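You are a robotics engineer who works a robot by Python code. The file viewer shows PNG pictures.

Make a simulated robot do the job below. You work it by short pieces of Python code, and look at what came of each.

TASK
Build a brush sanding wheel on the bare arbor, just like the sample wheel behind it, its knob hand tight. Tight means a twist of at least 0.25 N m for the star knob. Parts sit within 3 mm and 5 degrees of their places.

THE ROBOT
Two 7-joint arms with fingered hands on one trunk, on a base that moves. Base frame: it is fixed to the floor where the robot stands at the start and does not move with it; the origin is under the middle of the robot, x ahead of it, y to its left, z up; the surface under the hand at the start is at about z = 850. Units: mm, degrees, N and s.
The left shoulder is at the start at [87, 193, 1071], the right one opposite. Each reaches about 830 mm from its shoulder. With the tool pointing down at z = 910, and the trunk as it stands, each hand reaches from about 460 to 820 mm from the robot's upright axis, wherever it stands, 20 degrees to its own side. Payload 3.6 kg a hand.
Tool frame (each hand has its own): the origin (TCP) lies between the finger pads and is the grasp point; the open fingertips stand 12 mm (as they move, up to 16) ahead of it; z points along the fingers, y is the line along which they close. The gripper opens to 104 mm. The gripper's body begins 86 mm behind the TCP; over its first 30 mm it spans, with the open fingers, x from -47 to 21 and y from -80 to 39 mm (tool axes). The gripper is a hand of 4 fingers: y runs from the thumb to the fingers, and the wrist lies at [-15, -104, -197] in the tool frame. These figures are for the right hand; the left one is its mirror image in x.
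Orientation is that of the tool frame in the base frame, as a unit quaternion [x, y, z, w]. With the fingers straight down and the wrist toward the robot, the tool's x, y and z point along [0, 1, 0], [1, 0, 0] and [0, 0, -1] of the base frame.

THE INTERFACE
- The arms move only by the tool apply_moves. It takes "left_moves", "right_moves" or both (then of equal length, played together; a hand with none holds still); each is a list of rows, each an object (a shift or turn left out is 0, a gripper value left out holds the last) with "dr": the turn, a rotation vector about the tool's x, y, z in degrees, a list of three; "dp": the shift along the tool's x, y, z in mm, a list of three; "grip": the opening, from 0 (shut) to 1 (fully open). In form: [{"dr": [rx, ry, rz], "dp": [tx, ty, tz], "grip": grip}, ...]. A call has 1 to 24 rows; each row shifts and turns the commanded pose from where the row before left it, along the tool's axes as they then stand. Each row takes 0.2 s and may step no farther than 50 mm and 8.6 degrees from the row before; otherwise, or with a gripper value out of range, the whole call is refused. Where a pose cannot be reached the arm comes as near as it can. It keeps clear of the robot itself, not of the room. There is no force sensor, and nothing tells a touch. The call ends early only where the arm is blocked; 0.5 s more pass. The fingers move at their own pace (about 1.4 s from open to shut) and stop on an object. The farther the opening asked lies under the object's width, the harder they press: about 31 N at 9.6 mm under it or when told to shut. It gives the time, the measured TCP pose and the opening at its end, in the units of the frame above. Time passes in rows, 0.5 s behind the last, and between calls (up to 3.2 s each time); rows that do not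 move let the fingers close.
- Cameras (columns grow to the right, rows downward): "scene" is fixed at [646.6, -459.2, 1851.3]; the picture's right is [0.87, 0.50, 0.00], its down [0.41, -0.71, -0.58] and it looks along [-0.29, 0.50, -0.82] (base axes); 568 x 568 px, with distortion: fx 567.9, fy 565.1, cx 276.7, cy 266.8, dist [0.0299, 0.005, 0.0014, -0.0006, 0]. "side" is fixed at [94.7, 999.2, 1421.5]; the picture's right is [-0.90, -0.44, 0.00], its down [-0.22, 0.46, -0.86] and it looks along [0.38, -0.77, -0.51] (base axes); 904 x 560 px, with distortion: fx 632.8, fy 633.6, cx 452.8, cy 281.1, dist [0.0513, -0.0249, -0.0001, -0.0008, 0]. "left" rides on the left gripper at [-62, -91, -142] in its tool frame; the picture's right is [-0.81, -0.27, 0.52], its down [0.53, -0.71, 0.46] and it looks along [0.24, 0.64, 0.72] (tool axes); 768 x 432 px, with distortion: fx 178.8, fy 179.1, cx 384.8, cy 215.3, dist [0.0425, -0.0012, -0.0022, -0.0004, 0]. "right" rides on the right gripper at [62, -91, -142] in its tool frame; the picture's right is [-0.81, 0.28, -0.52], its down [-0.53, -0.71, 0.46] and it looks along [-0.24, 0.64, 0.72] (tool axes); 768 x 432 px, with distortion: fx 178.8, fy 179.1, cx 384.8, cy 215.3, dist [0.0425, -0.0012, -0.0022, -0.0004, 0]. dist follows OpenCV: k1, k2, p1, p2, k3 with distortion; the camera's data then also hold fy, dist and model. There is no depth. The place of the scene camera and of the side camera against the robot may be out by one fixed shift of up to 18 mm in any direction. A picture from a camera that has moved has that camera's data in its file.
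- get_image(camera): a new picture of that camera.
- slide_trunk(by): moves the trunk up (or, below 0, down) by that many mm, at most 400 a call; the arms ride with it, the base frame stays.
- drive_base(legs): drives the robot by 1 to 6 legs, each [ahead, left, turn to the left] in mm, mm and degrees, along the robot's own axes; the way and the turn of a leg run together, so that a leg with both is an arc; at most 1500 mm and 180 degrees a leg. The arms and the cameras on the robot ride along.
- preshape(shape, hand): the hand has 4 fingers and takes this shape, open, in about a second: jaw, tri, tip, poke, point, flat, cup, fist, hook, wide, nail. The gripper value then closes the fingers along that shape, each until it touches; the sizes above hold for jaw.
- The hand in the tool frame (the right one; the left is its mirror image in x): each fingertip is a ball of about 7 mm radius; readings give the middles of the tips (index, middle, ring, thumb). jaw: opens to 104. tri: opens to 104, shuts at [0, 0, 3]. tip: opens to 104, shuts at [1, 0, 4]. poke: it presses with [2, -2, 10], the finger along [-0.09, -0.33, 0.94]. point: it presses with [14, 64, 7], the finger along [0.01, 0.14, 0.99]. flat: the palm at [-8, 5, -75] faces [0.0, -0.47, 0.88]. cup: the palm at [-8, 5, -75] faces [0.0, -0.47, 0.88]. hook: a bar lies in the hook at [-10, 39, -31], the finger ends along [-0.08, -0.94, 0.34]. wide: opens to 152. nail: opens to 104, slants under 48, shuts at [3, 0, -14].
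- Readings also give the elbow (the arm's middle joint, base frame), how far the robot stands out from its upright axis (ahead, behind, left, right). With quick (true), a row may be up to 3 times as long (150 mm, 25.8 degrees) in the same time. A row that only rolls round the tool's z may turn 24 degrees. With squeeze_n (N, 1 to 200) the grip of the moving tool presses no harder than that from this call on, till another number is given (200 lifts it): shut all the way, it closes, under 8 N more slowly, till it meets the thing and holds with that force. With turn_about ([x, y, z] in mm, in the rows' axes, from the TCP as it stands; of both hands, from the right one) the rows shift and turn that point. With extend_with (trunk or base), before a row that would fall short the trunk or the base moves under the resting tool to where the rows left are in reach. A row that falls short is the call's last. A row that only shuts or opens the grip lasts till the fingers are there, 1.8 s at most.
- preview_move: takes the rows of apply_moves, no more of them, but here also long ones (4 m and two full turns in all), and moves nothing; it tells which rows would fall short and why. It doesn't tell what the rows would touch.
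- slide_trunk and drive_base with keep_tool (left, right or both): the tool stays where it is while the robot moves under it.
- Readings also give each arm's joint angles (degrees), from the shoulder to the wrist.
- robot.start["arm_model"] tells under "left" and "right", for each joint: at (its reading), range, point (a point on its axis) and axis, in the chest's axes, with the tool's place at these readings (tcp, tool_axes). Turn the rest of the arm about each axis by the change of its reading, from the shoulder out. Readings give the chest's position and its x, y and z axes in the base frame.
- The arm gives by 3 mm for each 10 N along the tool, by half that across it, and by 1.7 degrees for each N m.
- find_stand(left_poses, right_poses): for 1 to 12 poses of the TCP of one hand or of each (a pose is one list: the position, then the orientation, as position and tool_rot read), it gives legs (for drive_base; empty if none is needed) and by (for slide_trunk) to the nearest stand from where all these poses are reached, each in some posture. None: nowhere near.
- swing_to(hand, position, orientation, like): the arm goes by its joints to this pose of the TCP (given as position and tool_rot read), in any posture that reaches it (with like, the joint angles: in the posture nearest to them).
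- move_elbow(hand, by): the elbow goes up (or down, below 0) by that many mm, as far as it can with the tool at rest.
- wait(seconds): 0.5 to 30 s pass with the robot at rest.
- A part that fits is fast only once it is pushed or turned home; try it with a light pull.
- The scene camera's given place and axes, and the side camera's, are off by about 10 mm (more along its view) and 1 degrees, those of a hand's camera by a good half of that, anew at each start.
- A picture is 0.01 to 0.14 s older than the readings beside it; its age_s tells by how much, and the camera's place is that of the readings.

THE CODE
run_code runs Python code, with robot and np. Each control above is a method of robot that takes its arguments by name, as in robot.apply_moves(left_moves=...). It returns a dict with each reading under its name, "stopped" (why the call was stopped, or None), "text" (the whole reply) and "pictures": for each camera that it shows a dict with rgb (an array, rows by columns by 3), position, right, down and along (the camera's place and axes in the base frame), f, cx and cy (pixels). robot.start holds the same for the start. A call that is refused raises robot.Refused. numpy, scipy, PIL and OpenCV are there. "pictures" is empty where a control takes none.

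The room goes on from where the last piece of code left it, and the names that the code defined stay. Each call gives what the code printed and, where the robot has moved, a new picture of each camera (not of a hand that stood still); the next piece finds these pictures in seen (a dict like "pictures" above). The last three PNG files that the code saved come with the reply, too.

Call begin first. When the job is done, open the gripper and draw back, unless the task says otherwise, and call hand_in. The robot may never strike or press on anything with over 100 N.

Request:
begin()

```text
The code runs in /workdir/runs/start0.
t: 0.0
left_position: [347.7, 390.9, 1220.1]
left_tool_rot: [0.707, 0.707, 0.0, 0.0]
left_finger_gap: 103.7
left_shape: jaw
left_fingertips: [[-6.2, 58.2, 2.6], [11.6, 58.8, 3.8], [27.6, 60.1, -0.6], [1.0, -58.6, 1.8]]
left_joint angles: [62.8, 118.8, 17.9, 98.8, 119.4, -92.9, 16.3]
left_elbow: [34.1, 461.9, 1221.2]
right_position: [417.3, 45.6, 1172.3]
right_tool_rot: [0.707, 0.708, -0.001, 0.001]
right_finger_gap: 103.5
right_shape: jaw
right_fingertips: [[6.8, 57.5, 2.8], [-10.6, 59.0, 3.6], [-27.9, 58.9, 0.4], [0.9, -59.0, 2.2]]
right_joint angles: [155.5, 11.4, -64.3, 98.6, -92.3, 115.2, -94.7]
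right_elbow: [345.1, -228.3, 1242.5]
trunk travel left (down, up): [-300.0, 236.0]
robot x, y, heading: [0.7, 1.1, 0.0]
stands out: [494.0, 284.0, 534.0, 292.0]
chest position: [70.2, 0.8, 1081.8]
chest axes: [[0.8266, 0.0, -0.5628], [0.0, 1.0, 0.0], [0.5628, 0.0, 0.8266]]
at 0 s; pictures: scene, right, left, side
```

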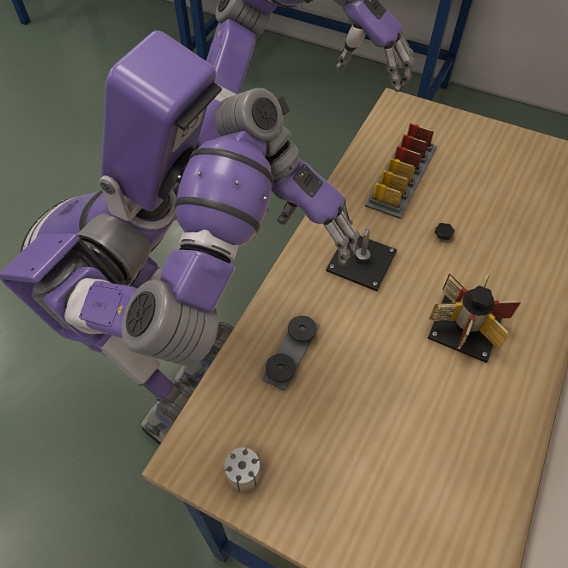

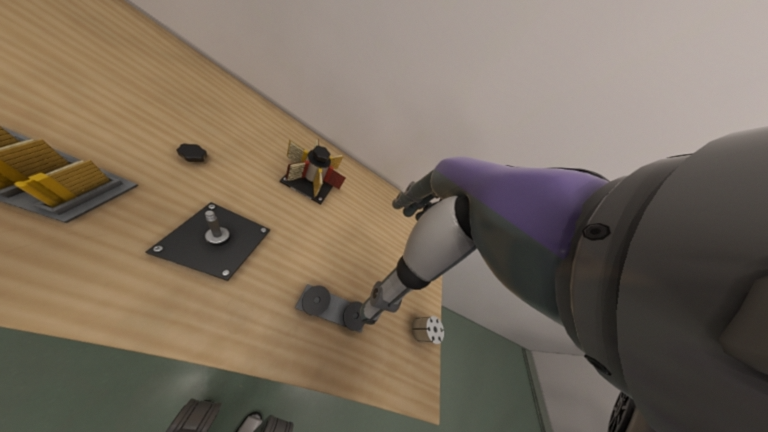

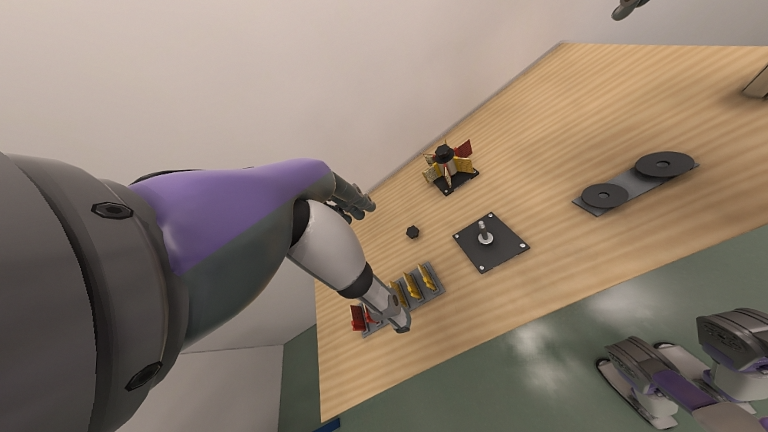

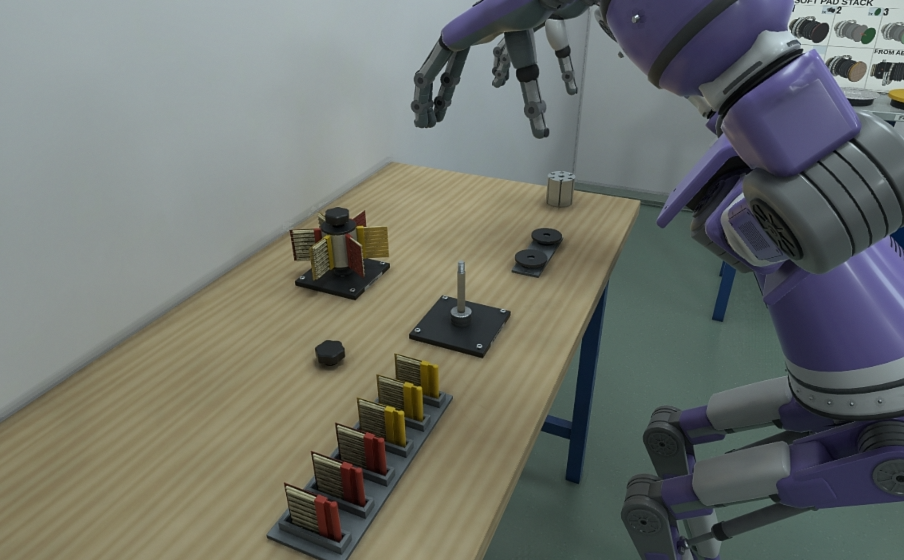

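```python
import numpy as np, cv2, json
from PIL import Image
from scipy.spatial.transform import Rotation as R
st=robot.start
print(st.keys())
for k,v in st['pictures'].items():
    print(k,{a:(b if a!='rgb' else b.shape) for a,b in v.items()})
print(st['arm_model'])
def crop(p,x0,y0,x1,y1,s,name):
    im=p['rgb'] if isinstance(p,dict) else p
    im=np.asarray(im)[y0:y1,x0:x1]
    im=cv2.resize(im,None,fx=s,fy=s,interpolation=cv2.INTER_CUBIC)
    Image.fromarray(im).save(name)
P=st['pictures']
crop(P['side'],270,185,420,315,7,'a.png')
crop(P['scene'],410,255,540,375,8,'b.png')
crop(P['side'],250,330,470,560,4,'c.png')
```

```text
dict_keys(['stopped', 'text', 't', 'left_position', 'left_tool_rot', 'left_finger_gap', 'left_shape', 'left_fingertips', 'left_joint angles', 'left_elbow', 'right_position', 'right_tool_rot', 'right_finger_gap', 'right_shape', 'right_fingertips', 'right_joint angles', 'right_elbow', 'trunk travel left (down, up)', 'robot x, y, heading', 'stands out', 'chest position', 'chest axes', 'pictures', 'arm_model'])
scene {'position': array([ 646.6, -459.2, 1851.3]), 'right': array([0.8655, 0.5009, 0.    ]), 'down': array([ 0.4092, -0.707 , -0.5769]), 'along': array([-0.289 ,  0.4993, -0.8168]), 'f': 567.9, 'cx': 276.7, 'cy': 266.8, 'fy': 565.1, 'dist': array([ 0.0299,  0.005 ,  0.0014, -0.0006,  0.    ]), 'model': 'radial', 'age_s': 0.112, 'rgb': (568, 568, 3)}
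right {'position': array([ 326. ,  108.3, 1314. ]), 'right': array([ 0.2751, -0.8084,  0.5204]), 'down': array([-0.7122, -0.5349, -0.4545]), 'along': array([ 0.6459, -0.2456, -0.7229]), 'f': 178.8, 'cx': 384.8, 'cy': 215.3, 'fy': 179.1, 'dist': array([ 0.0425, -0.0012, -0.0022, -0.0004,  0.    ]), 'model': 'radial', 'age_s': 0.045, 'rgb': (432, 768, 3)}
left {'position': array([ 257.5,  327.3, 1360.7]), 'right': array([-0.2756, -0.8105, -0.5169]), 'down': array([-0.7137,  0.5327, -0.4548]), 'along': array([ 0.6439,  0.2435, -0.7253]), 'f': 178.8, 'cx': 384.8, 'cy': 215.3, 'fy': 179.1, 'dist': array([ 0.0425, -0.0012, -0.0022, -0.0004,  0.    ]), 'model': 'radial', 'age_s': 0.045, 'rgb': (432, 768, 3)}
side {'position': array([  94.7,  999.2, 1421.5]), 'right': array([-0.8995, -0.4369,  0.    ]), 'down': array([-0.2231,  0.4593, -0.8598]), 'along': array([ 0.3756, -0.7734, -0.5107]), 'f': 632.8, 'cx': 452.8, 'cy': 281.1, 'fy': 633.6, 'dist': array([ 0.0513, -0.0249, -0.0001, -0.0008,  0.    ]), 'model': 'radial', 'age_s': 0.103, 'rgb': (560, 904, 3)}
{'left': {'at': [62.79, 118.82, 17.89, 98.82, 119.4, -92.94, 16.34], 'range': [[-66.0, 170.0], [-23.0, 147.0], [-147.0, 147.0], [2.0, 144.0], [-164.0, 164.0], [-115.0, 115.0], [-172.0, 172.0]], 'point': [[20.0, 124.6, 0.0], [20.0, 192.6, 0.0], [-20.1, 274.6, 20.6], [-108.0, 461.7, 97.0], [-95.6, 460.4, 192.9], [-44.8, 405.4, 373.9], [7.3, 405.4, 356.2]], 'axis': [[0.0, -1.0, 0.0], [0.4573, 0.0, 0.8893], [0.4287, -0.8762, -0.2204], [0.882, 0.4587, -0.1082], [-0.2593, 0.2807, -0.9241], [-0.0901, -0.9597, -0.2662], [-0.947, -0.0002, 0.3212]], 'slides': [False, False, False, False, False, False, False], 'tcp': [152.5, 390.4, 269.7], 'tool_axes': [[-0.0002, 1.0, -0.0002], [0.8265, 0.0003, 0.563], [0.563, 0.0, -0.8265]]}, 'right':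 {'at': [155.46, 11.37, -64.25, 98.61, -92.34, 115.16, -94.67], 'range': [[-66.0, 170.0], [-23.0, 147.0], [-147.0, 147.0], [2.0, 144.0], [-164.0, 164.0], [-115.0, 115.0], [-172.0, 172.0]], 'point': [[20.0, -124.6, 0.0], [20.0, -192.6, 0.0], [58.1, -211.1, 83.5], [137.6, -228.4, 288.2], [113.1, -147.0, 334.3], [38.9, 29.7, 374.3], [91.0, 29.7, 356.7]], 'axis': [[0.0, -1.0, 0.0], [0.9097, 0.0, -0.4153], [0.4071, -0.1972, 0.8918], [-0.855, -0.4259, 0.2961], [-0.3788, 0.9026, 0.2046], [-0.3192, 0.08, -0.9443], [0.9473, -0.0009, -0.3203]], 'slides': [False, False, False, False, False, False, False], 'tcp': [236.4, 44.5, 270.3], 'tool_axes': [[0.0004, 1.0, -0.0016], [0.8259, 0.0006, 0.5638], [0.5638, -0.0016, -0.8259]]}}
at 0 s; pictures: a.png, b.png, c.png
```

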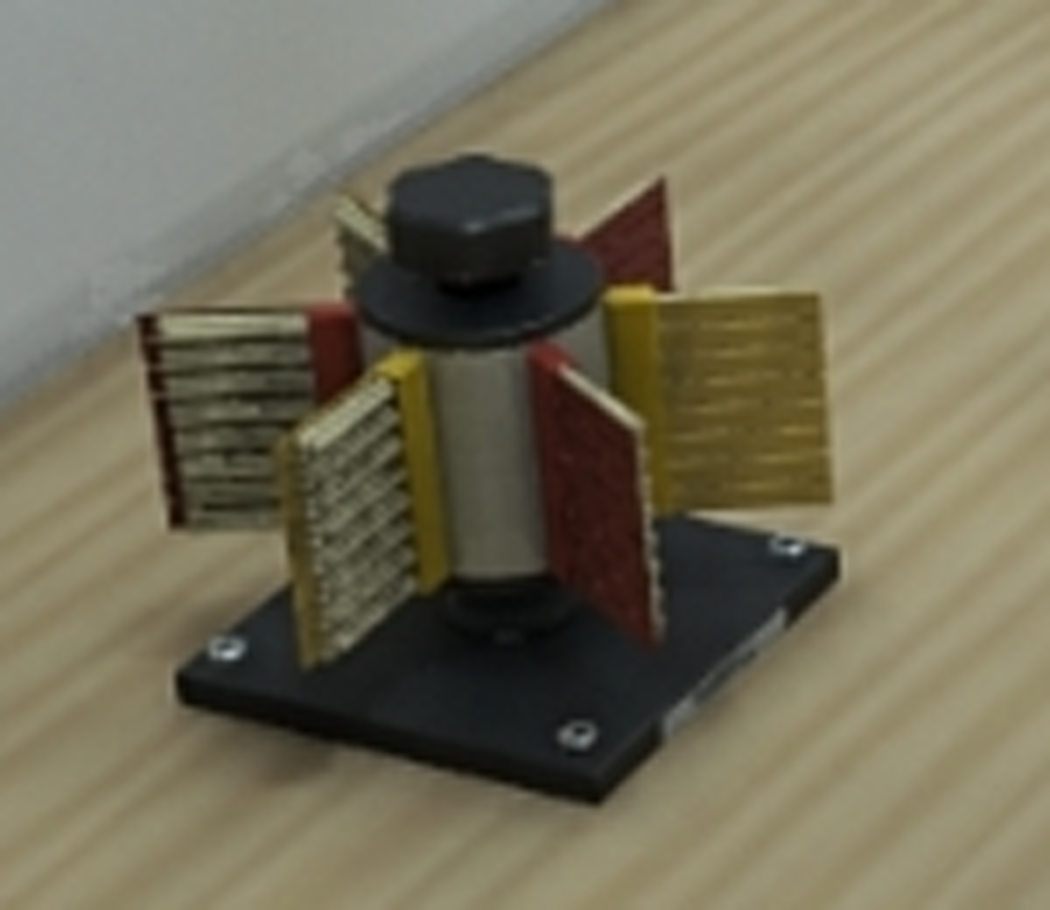

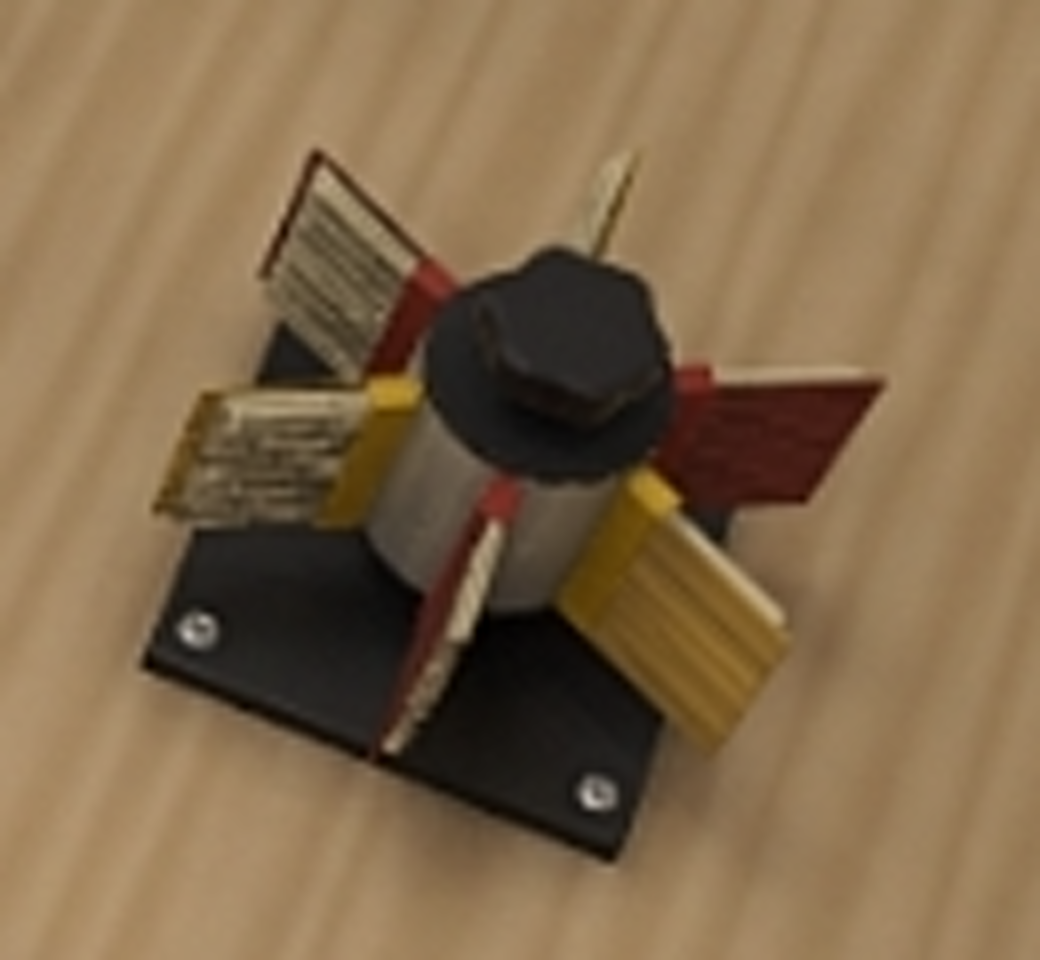

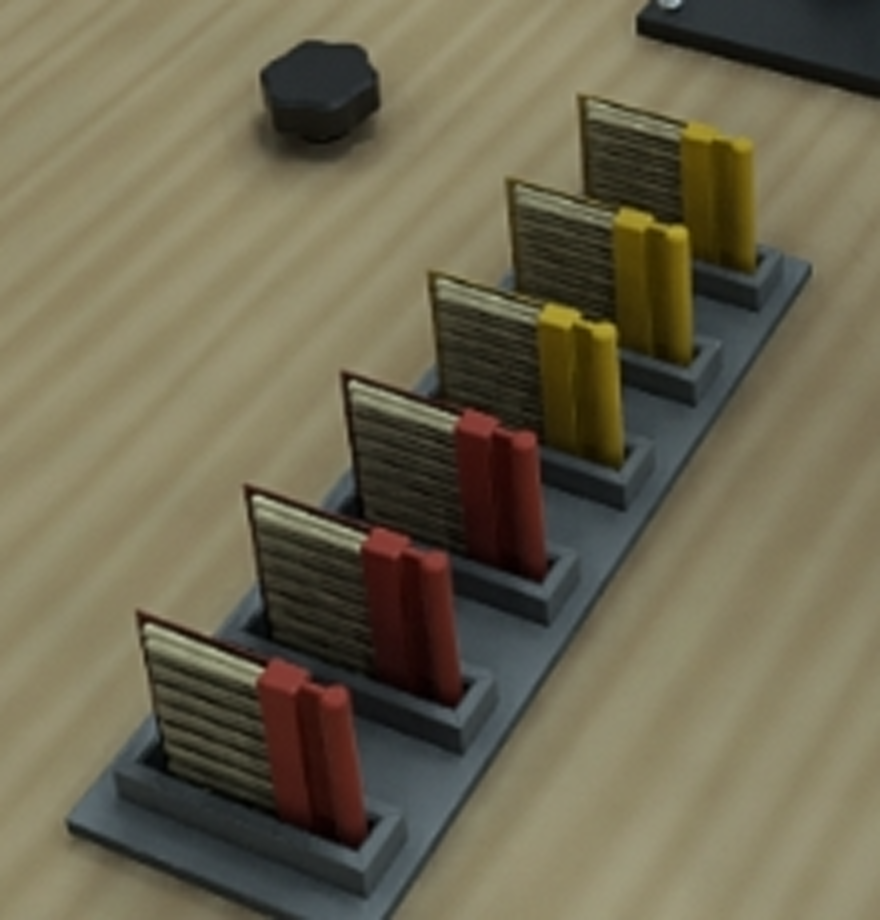

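```python
crop(P['side'],490,160,610,290,8,'a.png')
crop(P['scene'],205,300,335,505,5,'b.png')
crop(P['side'],395,250,525,365,8,'c.png')
```

```text
at 0 s; pictures: a.png, b.png, c.png
```

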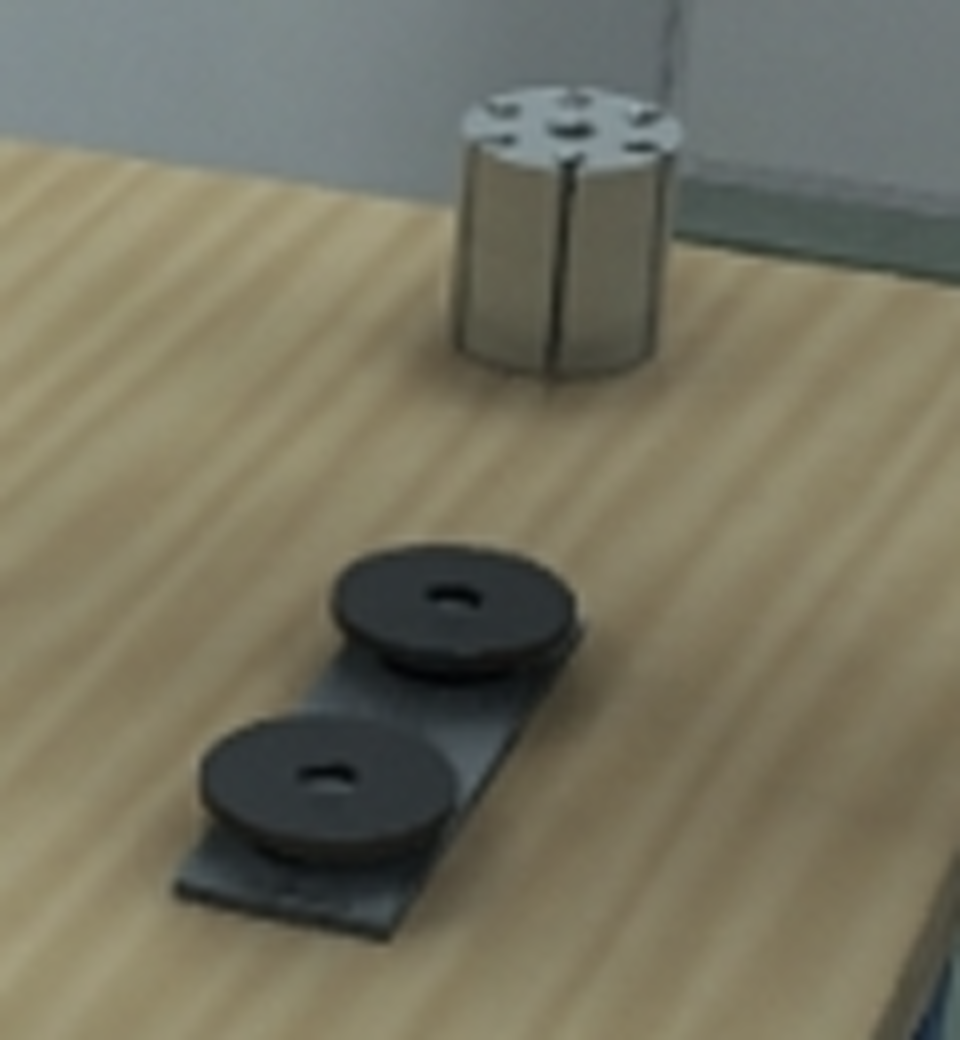

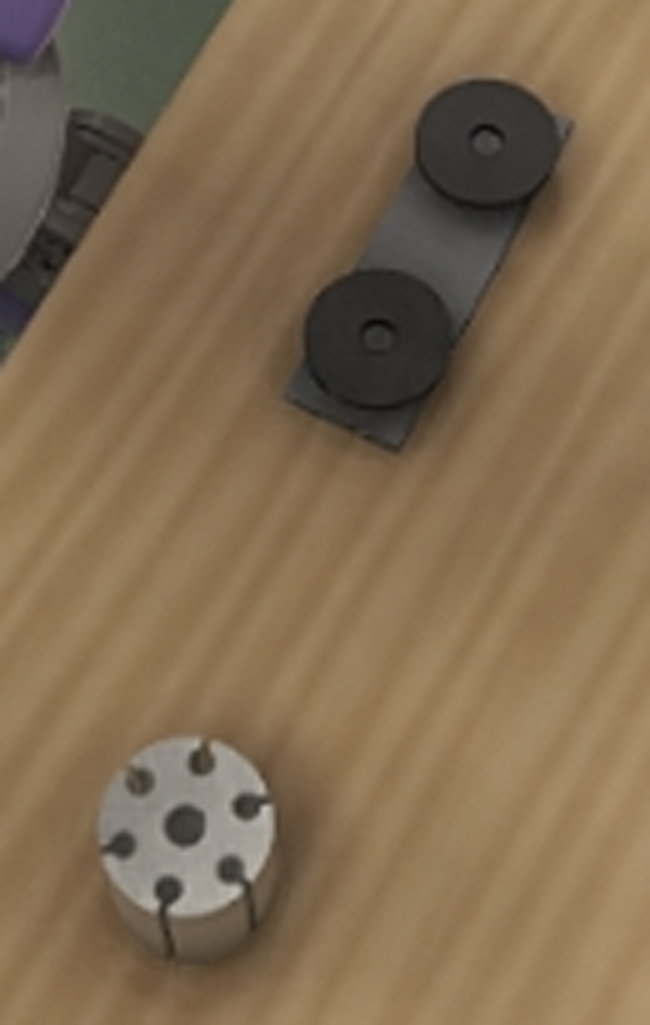

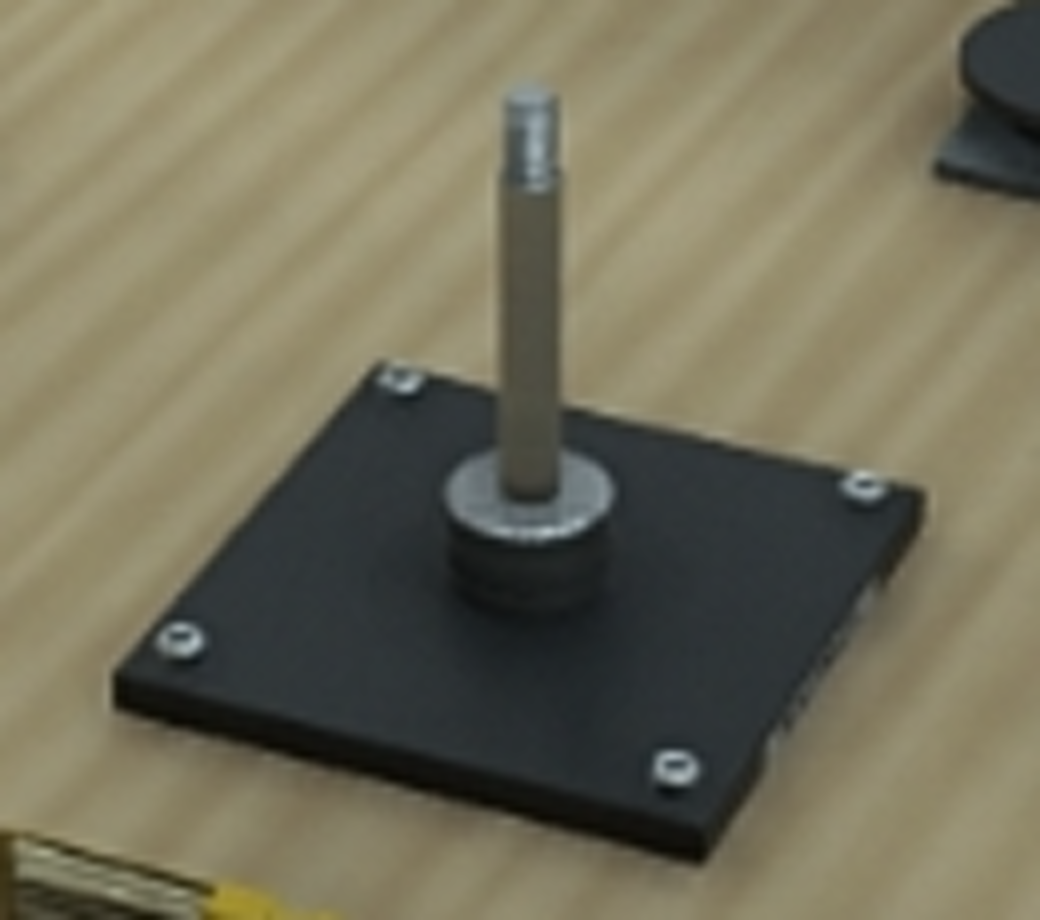

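```python
def Kd(p):
    return np.array([[p['f'],0,p['cx']],[0,p['fy'],p['cy']],[0,0,1.]]),np.array(p['dist'],float)
def Rc(p):
    M=np.array([p['right'],p['down'],p['along']],float).T
    u,s,vt=np.linalg.svd(M); return u@vt
def ray(p,uv):
    K,d=Kd(p)
    n=cv2.undistortPointsIter(np.array([[uv]],float),K,d,None,None,(3,100,1e-9))[0,0]
    v=Rc(p)@np.array([n[0],n[1],1]); return np.array(p['position'],float),v/np.linalg.norm(v)
def proj(p,X):
    K,d=Kd(p); X=np.atleast_2d(np.array(X,float))
    Xc=(X-np.array(p['position']))@Rc(p)
    return cv2.projectPoints(Xc,np.zeros(3),np.zeros(3),K,d)[0][:,0]
def onz(p,uv,z):
    o,v=ray(p,uv); return o+v*(z-o[2])/v[2]
def tri(obs):
    A=np.zeros((3,3));b=np.zeros(3);rs=[]
    for p,uv in obs:
        o,v=ray(p,uv);M=np.eye(3)-np.outer(v,v);A+=M;b+=M@o;rs.append((o,M))
    X=np.linalg.solve(A,b)
    return X,[round(float(np.linalg.norm(M@(X-o))),1) for o,M in rs]
np.set_printoptions(precision=2,suppress=True,linewidth=150)
sc,sd=P['scene'],P['side']
for n,a,b in [('hubtop',(242,465),(561.3,176)),('disc1',(302.3,328),(531,256.8)),('disc2',(280.5,367.2),(546.6,234.8)),('arbtop',(366.5,231),(461.3,262)),('knob',(444.5,230),(330,349.5)),('sampleknob',(481.5,295.5),(337,212))]:
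    print(n,tri([(sc,a),(sd,b)]))
for n,b in [('s1',(435.5,366.5)),('s6',(333.5,503.5))]:
    print(n,onz(sd,b,905))
for uv in [(143,474),(389,89)]: print(onz(sc,uv,850))
```

```text
hubtop (array([ 455.78, -258.03,  918.16]), [8.9, 8.9])
disc1 (array([412.63,  33.89, 874.39]), [5.7, 5.7])
disc2 (array([416.36, -60.55, 875.22]), [6.8, 6.8])
arbtop (array([444.21, 249.97, 963.62]), [0.2, 0.2])
knob (array([572.44, 414.76, 870.33]), [2.3, 2.3])
sampleknob (array([692.6 , 207.54, 977.14]), [2.2, 2.2])
s1 [399.88 422.36 905.  ]
s6 [391.84 660.24 905.  ]
[ 312.72 -337.26  850.  ]
[258.05 832.22 850.  ]
at 0 s; pictures: none, as the robot has not moved
```

```python
import time
S=dict(st)
def upd(r):
    for k,v in r.items():
        if k!='pictures': S[k]=v
    if r.get('stopped'): print('STOPPED:',r['stopped'])
    return r
def pose(h):
    return np.array(S[h+'_position'],float),R.from_quat(S[h+'_tool_rot'])
R0=R.from_matrix(np.array([[0,1,0],[1,0,0],[0,0,-1.]]).T)
def down(yaw): return R.from_euler('z',yaw,degrees=True)*R0
def PQ(p,r): return [float(x) for x in p]+[float(x) for x in r.as_quat()]
print(S['right_tool_rot'],S['right_position'])
for yaw in [-30,0,30,60,90,120]:
    print('R',yaw,robot.find_stand(right_poses=[PQ([456,-258,890],down(yaw)),PQ([413,34,870],down(yaw)),PQ([444,250,900],down(yaw)),PQ([444,250,1020],down(yaw))])['text'])
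for yaw in [-150,-120,-90,-60,-30,0]:
    print('L',yaw,robot.find_stand(left_poses=[PQ([430,660,890],down(-90)),PQ([430,420,890],down(-90)),PQ([484,250,920],down(yaw)),PQ([484,250,1020],down(yaw))])['text'])
```

```text
[0.707, 0.708, -0.001, 0.001] [417.3, 45.6, 1172.3]
R -30 legs: [[0.0, 150.0, 0.0]]
by: 0.0
R 0 legs: [[0.0, 75.0, 0.0]]
by: 0.0
R 30 legs: []
by: 0.0
R 60 legs: []
by: 0.0
R 90 legs: [[0.0, 75.0, 0.0]]
by: 0.0
R 120 legs: [[75.0, 75.0, 0.0]]
by: 0.0
L -150 legs: [[150.0, 150.0, 0.0]]
by: 0.0
L -120 legs: [[150.0, 150.0, 0.0]]
by: 0.0
L -90 legs: [[150.0, 150.0, 0.0]]
by: 0.0
L -60 legs: [[75.0, 225.0, 0.0]]
by: 0.0
L -30 legs: [[75.0, 225.0, 0.0]]
by: 100.0
L 0 legs: [[75.0, 225.0, 0.0]]
by: 100.0
at 0 s; pictures: scene, side
```

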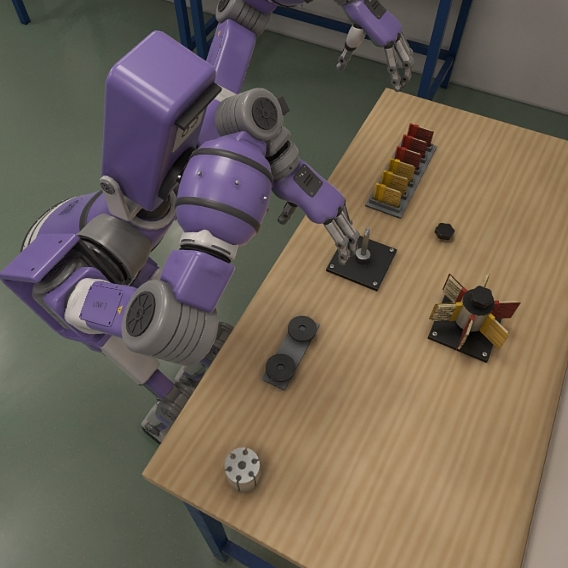

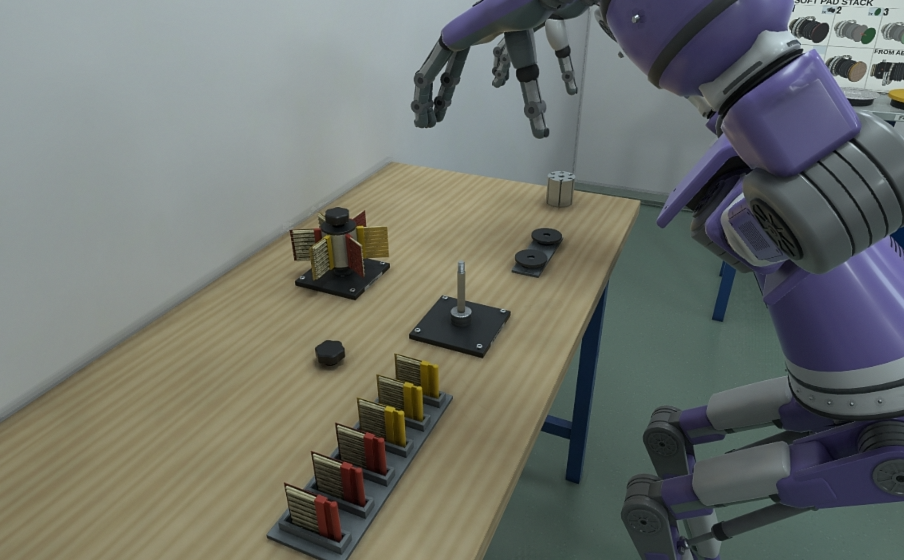

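```python
from scipy.spatial.transform import Slerp
import pickle
def mkrows(p0,r0,p1,r1,step=30.,rstep=7.,grip=None,nmin=1):
    p0=np.array(p0,float);p1=np.array(p1,float)
    rv=(r0.inv()*r1).as_rotvec(degrees=True)
    n=int(max(nmin,np.ceil(np.linalg.norm(p1-p0)/step),np.ceil(np.linalg.norm(rv)/rstep)))
    rows=[];r=r0
    for i in range(n):
        dp=r.inv().apply((p1-p0)/n)
        row={'dp':[float(x) for x in dp],'dr':[float(x) for x in rv/n]}
        if grip is not None: row['grip']=float(grip)
        rows.append(row); r=r*R.from_rotvec(rv/n,degrees=True)
    return rows
LAST={}
def send(h,rows,**kw):
    r=None
    for i in range(0,len(rows),24):
        r=upd(robot.apply_moves(**{h+'_moves':rows[i:i+24]},**kw))
        LAST.update(r.get('pictures',{}))
        if r.get('stopped'): break
    return r
def yawof(r):
    d=(r*R0.inv()).as_rotvec(degrees=True); return d
def rep(h):
    p,r=pose(h); 
    z=r.apply([0,0,1]); y=r.apply([0,1,0])
    print(h,'t',S['t'],'pos',p,'yaw %.2f'%np.degrees(np.arctan2(y[1],y[0])),'z',np.round(z*100,1),'gap',S[h+'_finger_gap'],'j',S[h+'_joint angles'],'elb',S[h+'_elbow'])
def prev(h,p1,r1):
    p0,r0=pose(h)
    return robot.preview_move(**{h+'_moves':mkrows(p0,r0,p1,r1,step=50,rstep=8.5)[:24]})['text']
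def goto(h,p1,r1=None,step=30.,rstep=7.,grip=None,quiet=False,**kw):
    p0,r0=pose(h)
    if r1 is None: r1=r0
    r=send(h,mkrows(p0,r0,p1,r1,step,rstep,grip),**kw)
    if not quiet: rep(h)
    return r
print(prev('right',[444,200,1030],down(45)))
print(prev('left',[444,420,1050],down(-60)))
```

```text
every row is in reach
right fingertips at the last pose, as now bent (base frame): [[481.0, 244.0, 1027.0], [494.0, 233.0, 1026.0], [506.0, 221.0, 1030.0], [403.0, 157.0, 1028.0]]
every row is in reach
left fingertips at the last pose, as now bent (base frame): [[468.0, 366.0, 1046.0], [483.0, 374.0, 1045.0], [498.0, 382.0, 1049.0], [415.0, 471.0, 1046.0]]
at 0 s; pictures: scene, side
```

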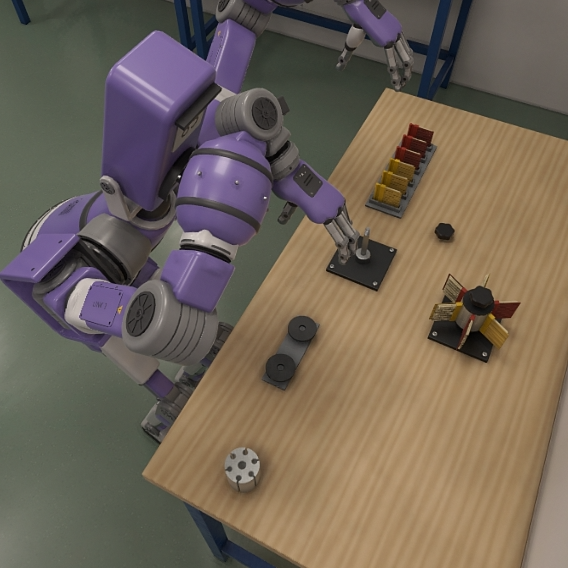

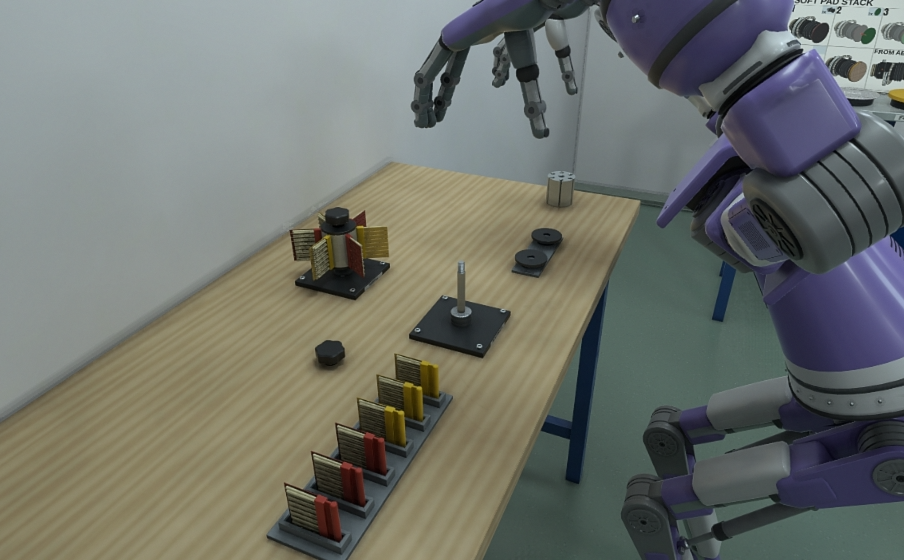

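```python
DB=[]
def snap(cam,tag='',n=1):
    ims=[]
    for i in range(n):
        r=robot.get_image(camera=cam); upd(r)
        p=dict(r['pictures'][cam]); ims.append(p['rgb'].astype(np.float32))
    p['rgb']=np.clip(np.mean(ims,0)+.5,0,255).astype(np.uint8)
    p['cam']=cam;p['tag']=tag;p['S']={k:S[k] for k in S if k not in('text','arm_model')}
    DB.append(p); p['id']=len(DB)-1
    return p
for c in ['scene','side','right','left']:
    p=dict(P[c]);p['cam']=c;p['tag']='start';p['S']={k:st[k] for k in st if k not in('text','arm_model','pictures')};DB.append(p);p['id']=len(DB)-1
goto('right',[444,130,1040],down(45))
r=robot.get_image(camera='right'); print(r.keys()); print(r['text'])
p=snap('right','v1'); print({a:b for a,b in p.items() if a not in('rgb','S')})
```

```text
right t 1.9 pos [ 444.8  128.1 1040. ] yaw 45.08 z [   0.6   -0.2 -100. ] gap 103.8 j [135.6, 11.6, -70.3, 104.7, -101.8, 84.2, -130.7] elb [389.3, -231.1, 1140.4]
dict_keys(['stopped', 'text', 'taken', 'pictures'])
taken
{'position': array([ 336.3,  109. , 1181.3]), 'right': array([ 0.77, -0.38,  0.52]), 'down': array([-0.12, -0.88, -0.46]), 'along': array([ 0.63,  0.29, -0.72]), 'f': 178.8, 'cx': 384.8, 'cy': 215.3, 'fy': 179.1, 'dist': array([ 0.04, -0.  , -0.  , -0.  ,  0.  ]), 'model': 'radial', 'age_s': 0.042, 'cam': 'right', 'tag': 'v1', 'id': 4}
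at 2 s; pictures: scene, right, side
```

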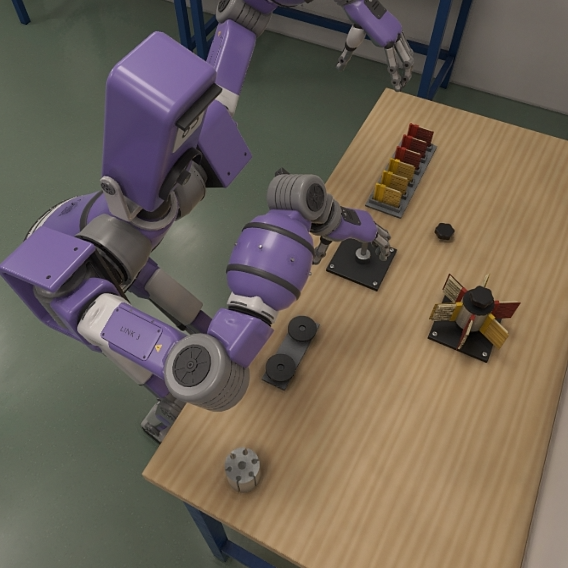

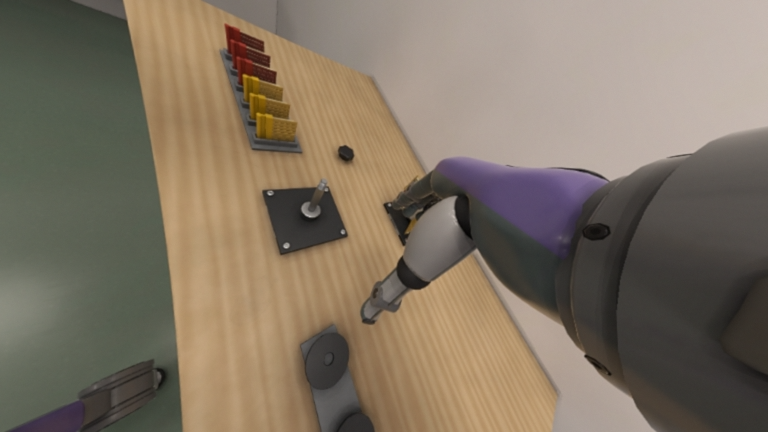

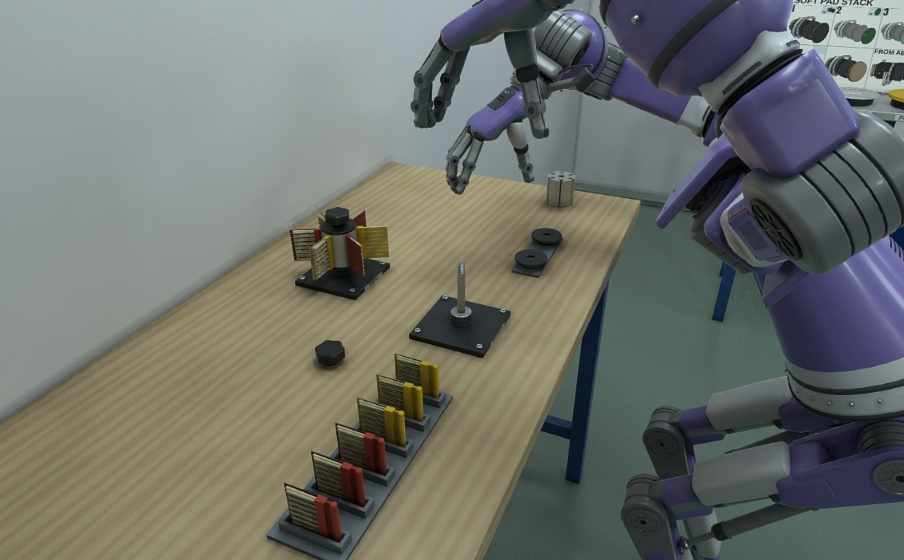

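```python
def tilt(yaw,rx=0,ry=0): return down(yaw)*R.from_rotvec([rx,ry,0],degrees=True)
def view(h,p,r,tag='cal'):
    t=prev(h,p,r)
    if not t.startswith('every row'):
        print('skip',p,t[:300]); return None
    goto(h,p,r)
    q=snap(h,tag,2)
    pp,rr=pose(h)
    print('  id',q['id'],'cam in tool',rr.inv().apply(q['position']-pp),(rr.inv()*R.from_matrix(Rc(q))).as_rotvec(degrees=True))
    return q
for p,r in [([460,200,1010],down(45)),([470,230,1010],down(75)),([500,160,960],down(80)),([480,120,940],down(45)),([500,100,960],down(10)),([470,30,930],down(30)),([460,-60,930],down(60))]:
    view('right',p,r)
def sheet(ids,name,s=1,cols=2,box=None):
    ims=[]
    for i in ids:
        im=DB[i]['rgb'].copy()
        if box: im=im[box[1]:box[3],box[0]:box[2]]
        im=cv2.resize(im,None,fx=s,fy=s,interpolation=cv2.INTER_CUBIC)
        cv2.putText(im,str(i),(5,20),0,.7,(0,255,0),2); ims.append(im)
    while len(ims)%cols: ims.append(ims[0]*0)
    Image.fromarray(np.vstack([np.hstack(ims[i:i+cols]) for i in range(0,len(ims),cols)])).save(name)
sheet(range(5,len(DB)),'a.png',1,3,(100,0,600,432))
```

```text
right t 3.0 pos [ 458.8  201.9 1008.1] yaw 44.97 z [  -0.2    0.1 -100. ] gap 103.8 j [134.1, -0.4, -75.1, 92.2, -107.3, 79.7, -130.6] elb [392.0, -161.6, 1127.3]
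  id 5 cam in tool [  61.74  -90.51 -142.22] [-33.32  48.42 142.57]
right t 4.5 pos [ 469.6  229.2 1012.6] yaw 75.07 z [   0.4    0.1 -100. ] gap 103.8 j [131.6, -3.9, -73.0, 76.8, -91.2, 70.8, -172.5] elb [392.6, -143.3, 1118.9]
  id 6 cam in tool [  61.91  -89.99 -140.86] [-33.39  48.39 142.58]
skip [500, 160, 960] right hand would fall short: row 1, 2 (row 1: joint 7 at its end (1 is at the shoulder); short by 34.0 mm and 2.0 degrees; another posture of the arm reaches the last pose; with extend_with the robot looks for a place from which the rows are in reach)
right fingertips at the last pose, as now bent (
right t 6.0 pos [480.3 118.7 935.7] yaw 44.72 z [  -1.2    0.3 -100. ] gap 103.8 j [130.5, 16.6, -86.2, 106.4, -109.4, 68.1, -129.8] elb [391.6, -254.5, 1109.9]
  id 7 cam in tool [  62.84  -90.05 -143.18] [-33.4   48.42 142.48]
right t 7.3 pos [502.1 100.8 963.3] yaw 10.14 z [   0.9    0.5 -100. ] gap 103.8 j [136.4, 10.6, -87.4, 104.0, -114.2, 87.5, -96.0] elb [390.3, -221.6, 1142.4]
  id 8 cam in tool [  63.24  -91.04 -142.63] [-33.55  47.99 142.49]
right t 8.4 pos [468.   29.5 929. ] yaw 30.15 z [  -0.1   -0.9 -100. ] gap 103.8 j [131.4, 29.8, -87.7, 121.8, -114.6, 75.4, -114.1] elb [368.4, -320.3, 1112.9]
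  id 9 cam in tool [  63.24  -89.87 -141.33] [-33.35  48.32 142.52]
right t 9.8 pos [458.8 -59.1 929.4] yaw 59.98 z [   0.3    0.3 -100. ] gap 103.8 j [127.4, 51.8, -84.3, 122.8, -91.5, 59.5, -166.8] elb [297.3, -422.1, 1094.6]
  id 10 cam in tool [  62.39  -88.85 -142.95] [-33.28  48.28 142.6 ]
at 10 s; pictures: scene, right, side, a.png
```

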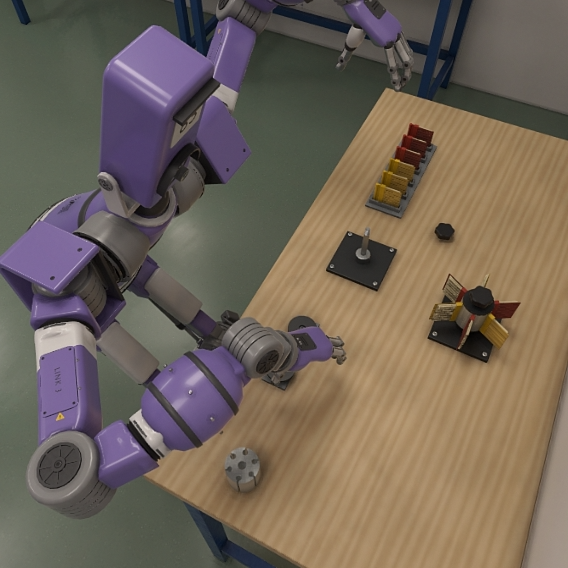

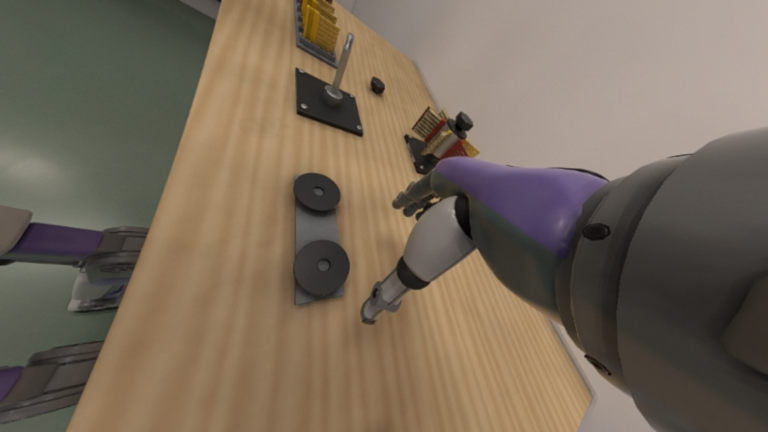

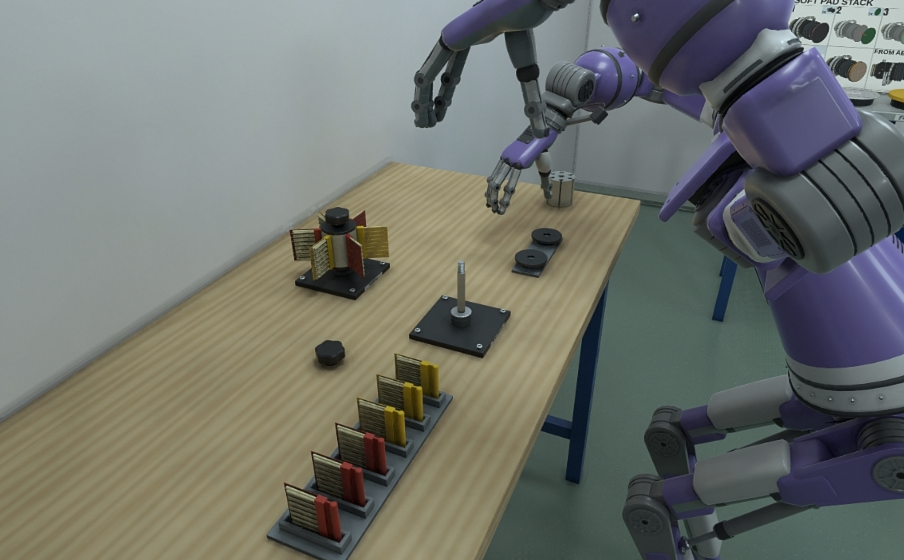

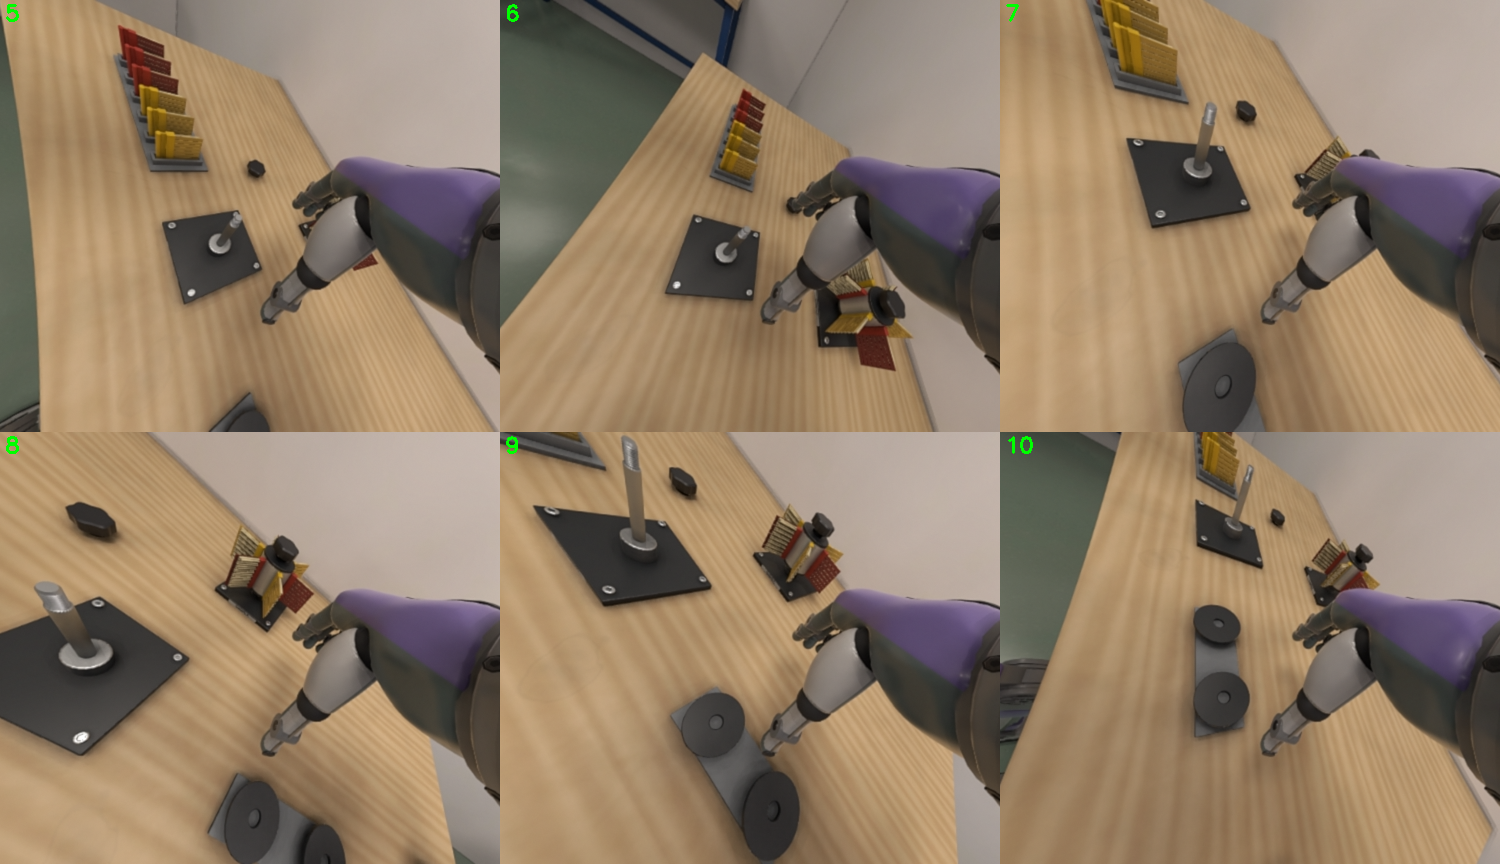

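```python
def zoom(p,X,w=50,s=8):
    u,v=proj(p,X)[0]
    M=np.array([[s,0,-(u-w)*s],[0,s,-(v-w)*s]])
    return cv2.warpAffine(p['rgb'],M,(2*w*s,2*w*s),flags=cv2.INTER_CUBIC)
def gam(im,g=0.6): return (255*(im/255.)**g).astype(np.uint8)
Image.fromarray(gam(np.hstack([zoom(DB[i],[692,207,920],55,6) for i in (8,9)]))).save('a.png')
Image.fromarray(gam(np.hstack([zoom(DB[6],[692,207,920],55,6),zoom(DB[1],[692,207,920],55,6)]))).save('b.png')
```

```text
at 10 s; pictures: a.png, b.png
```

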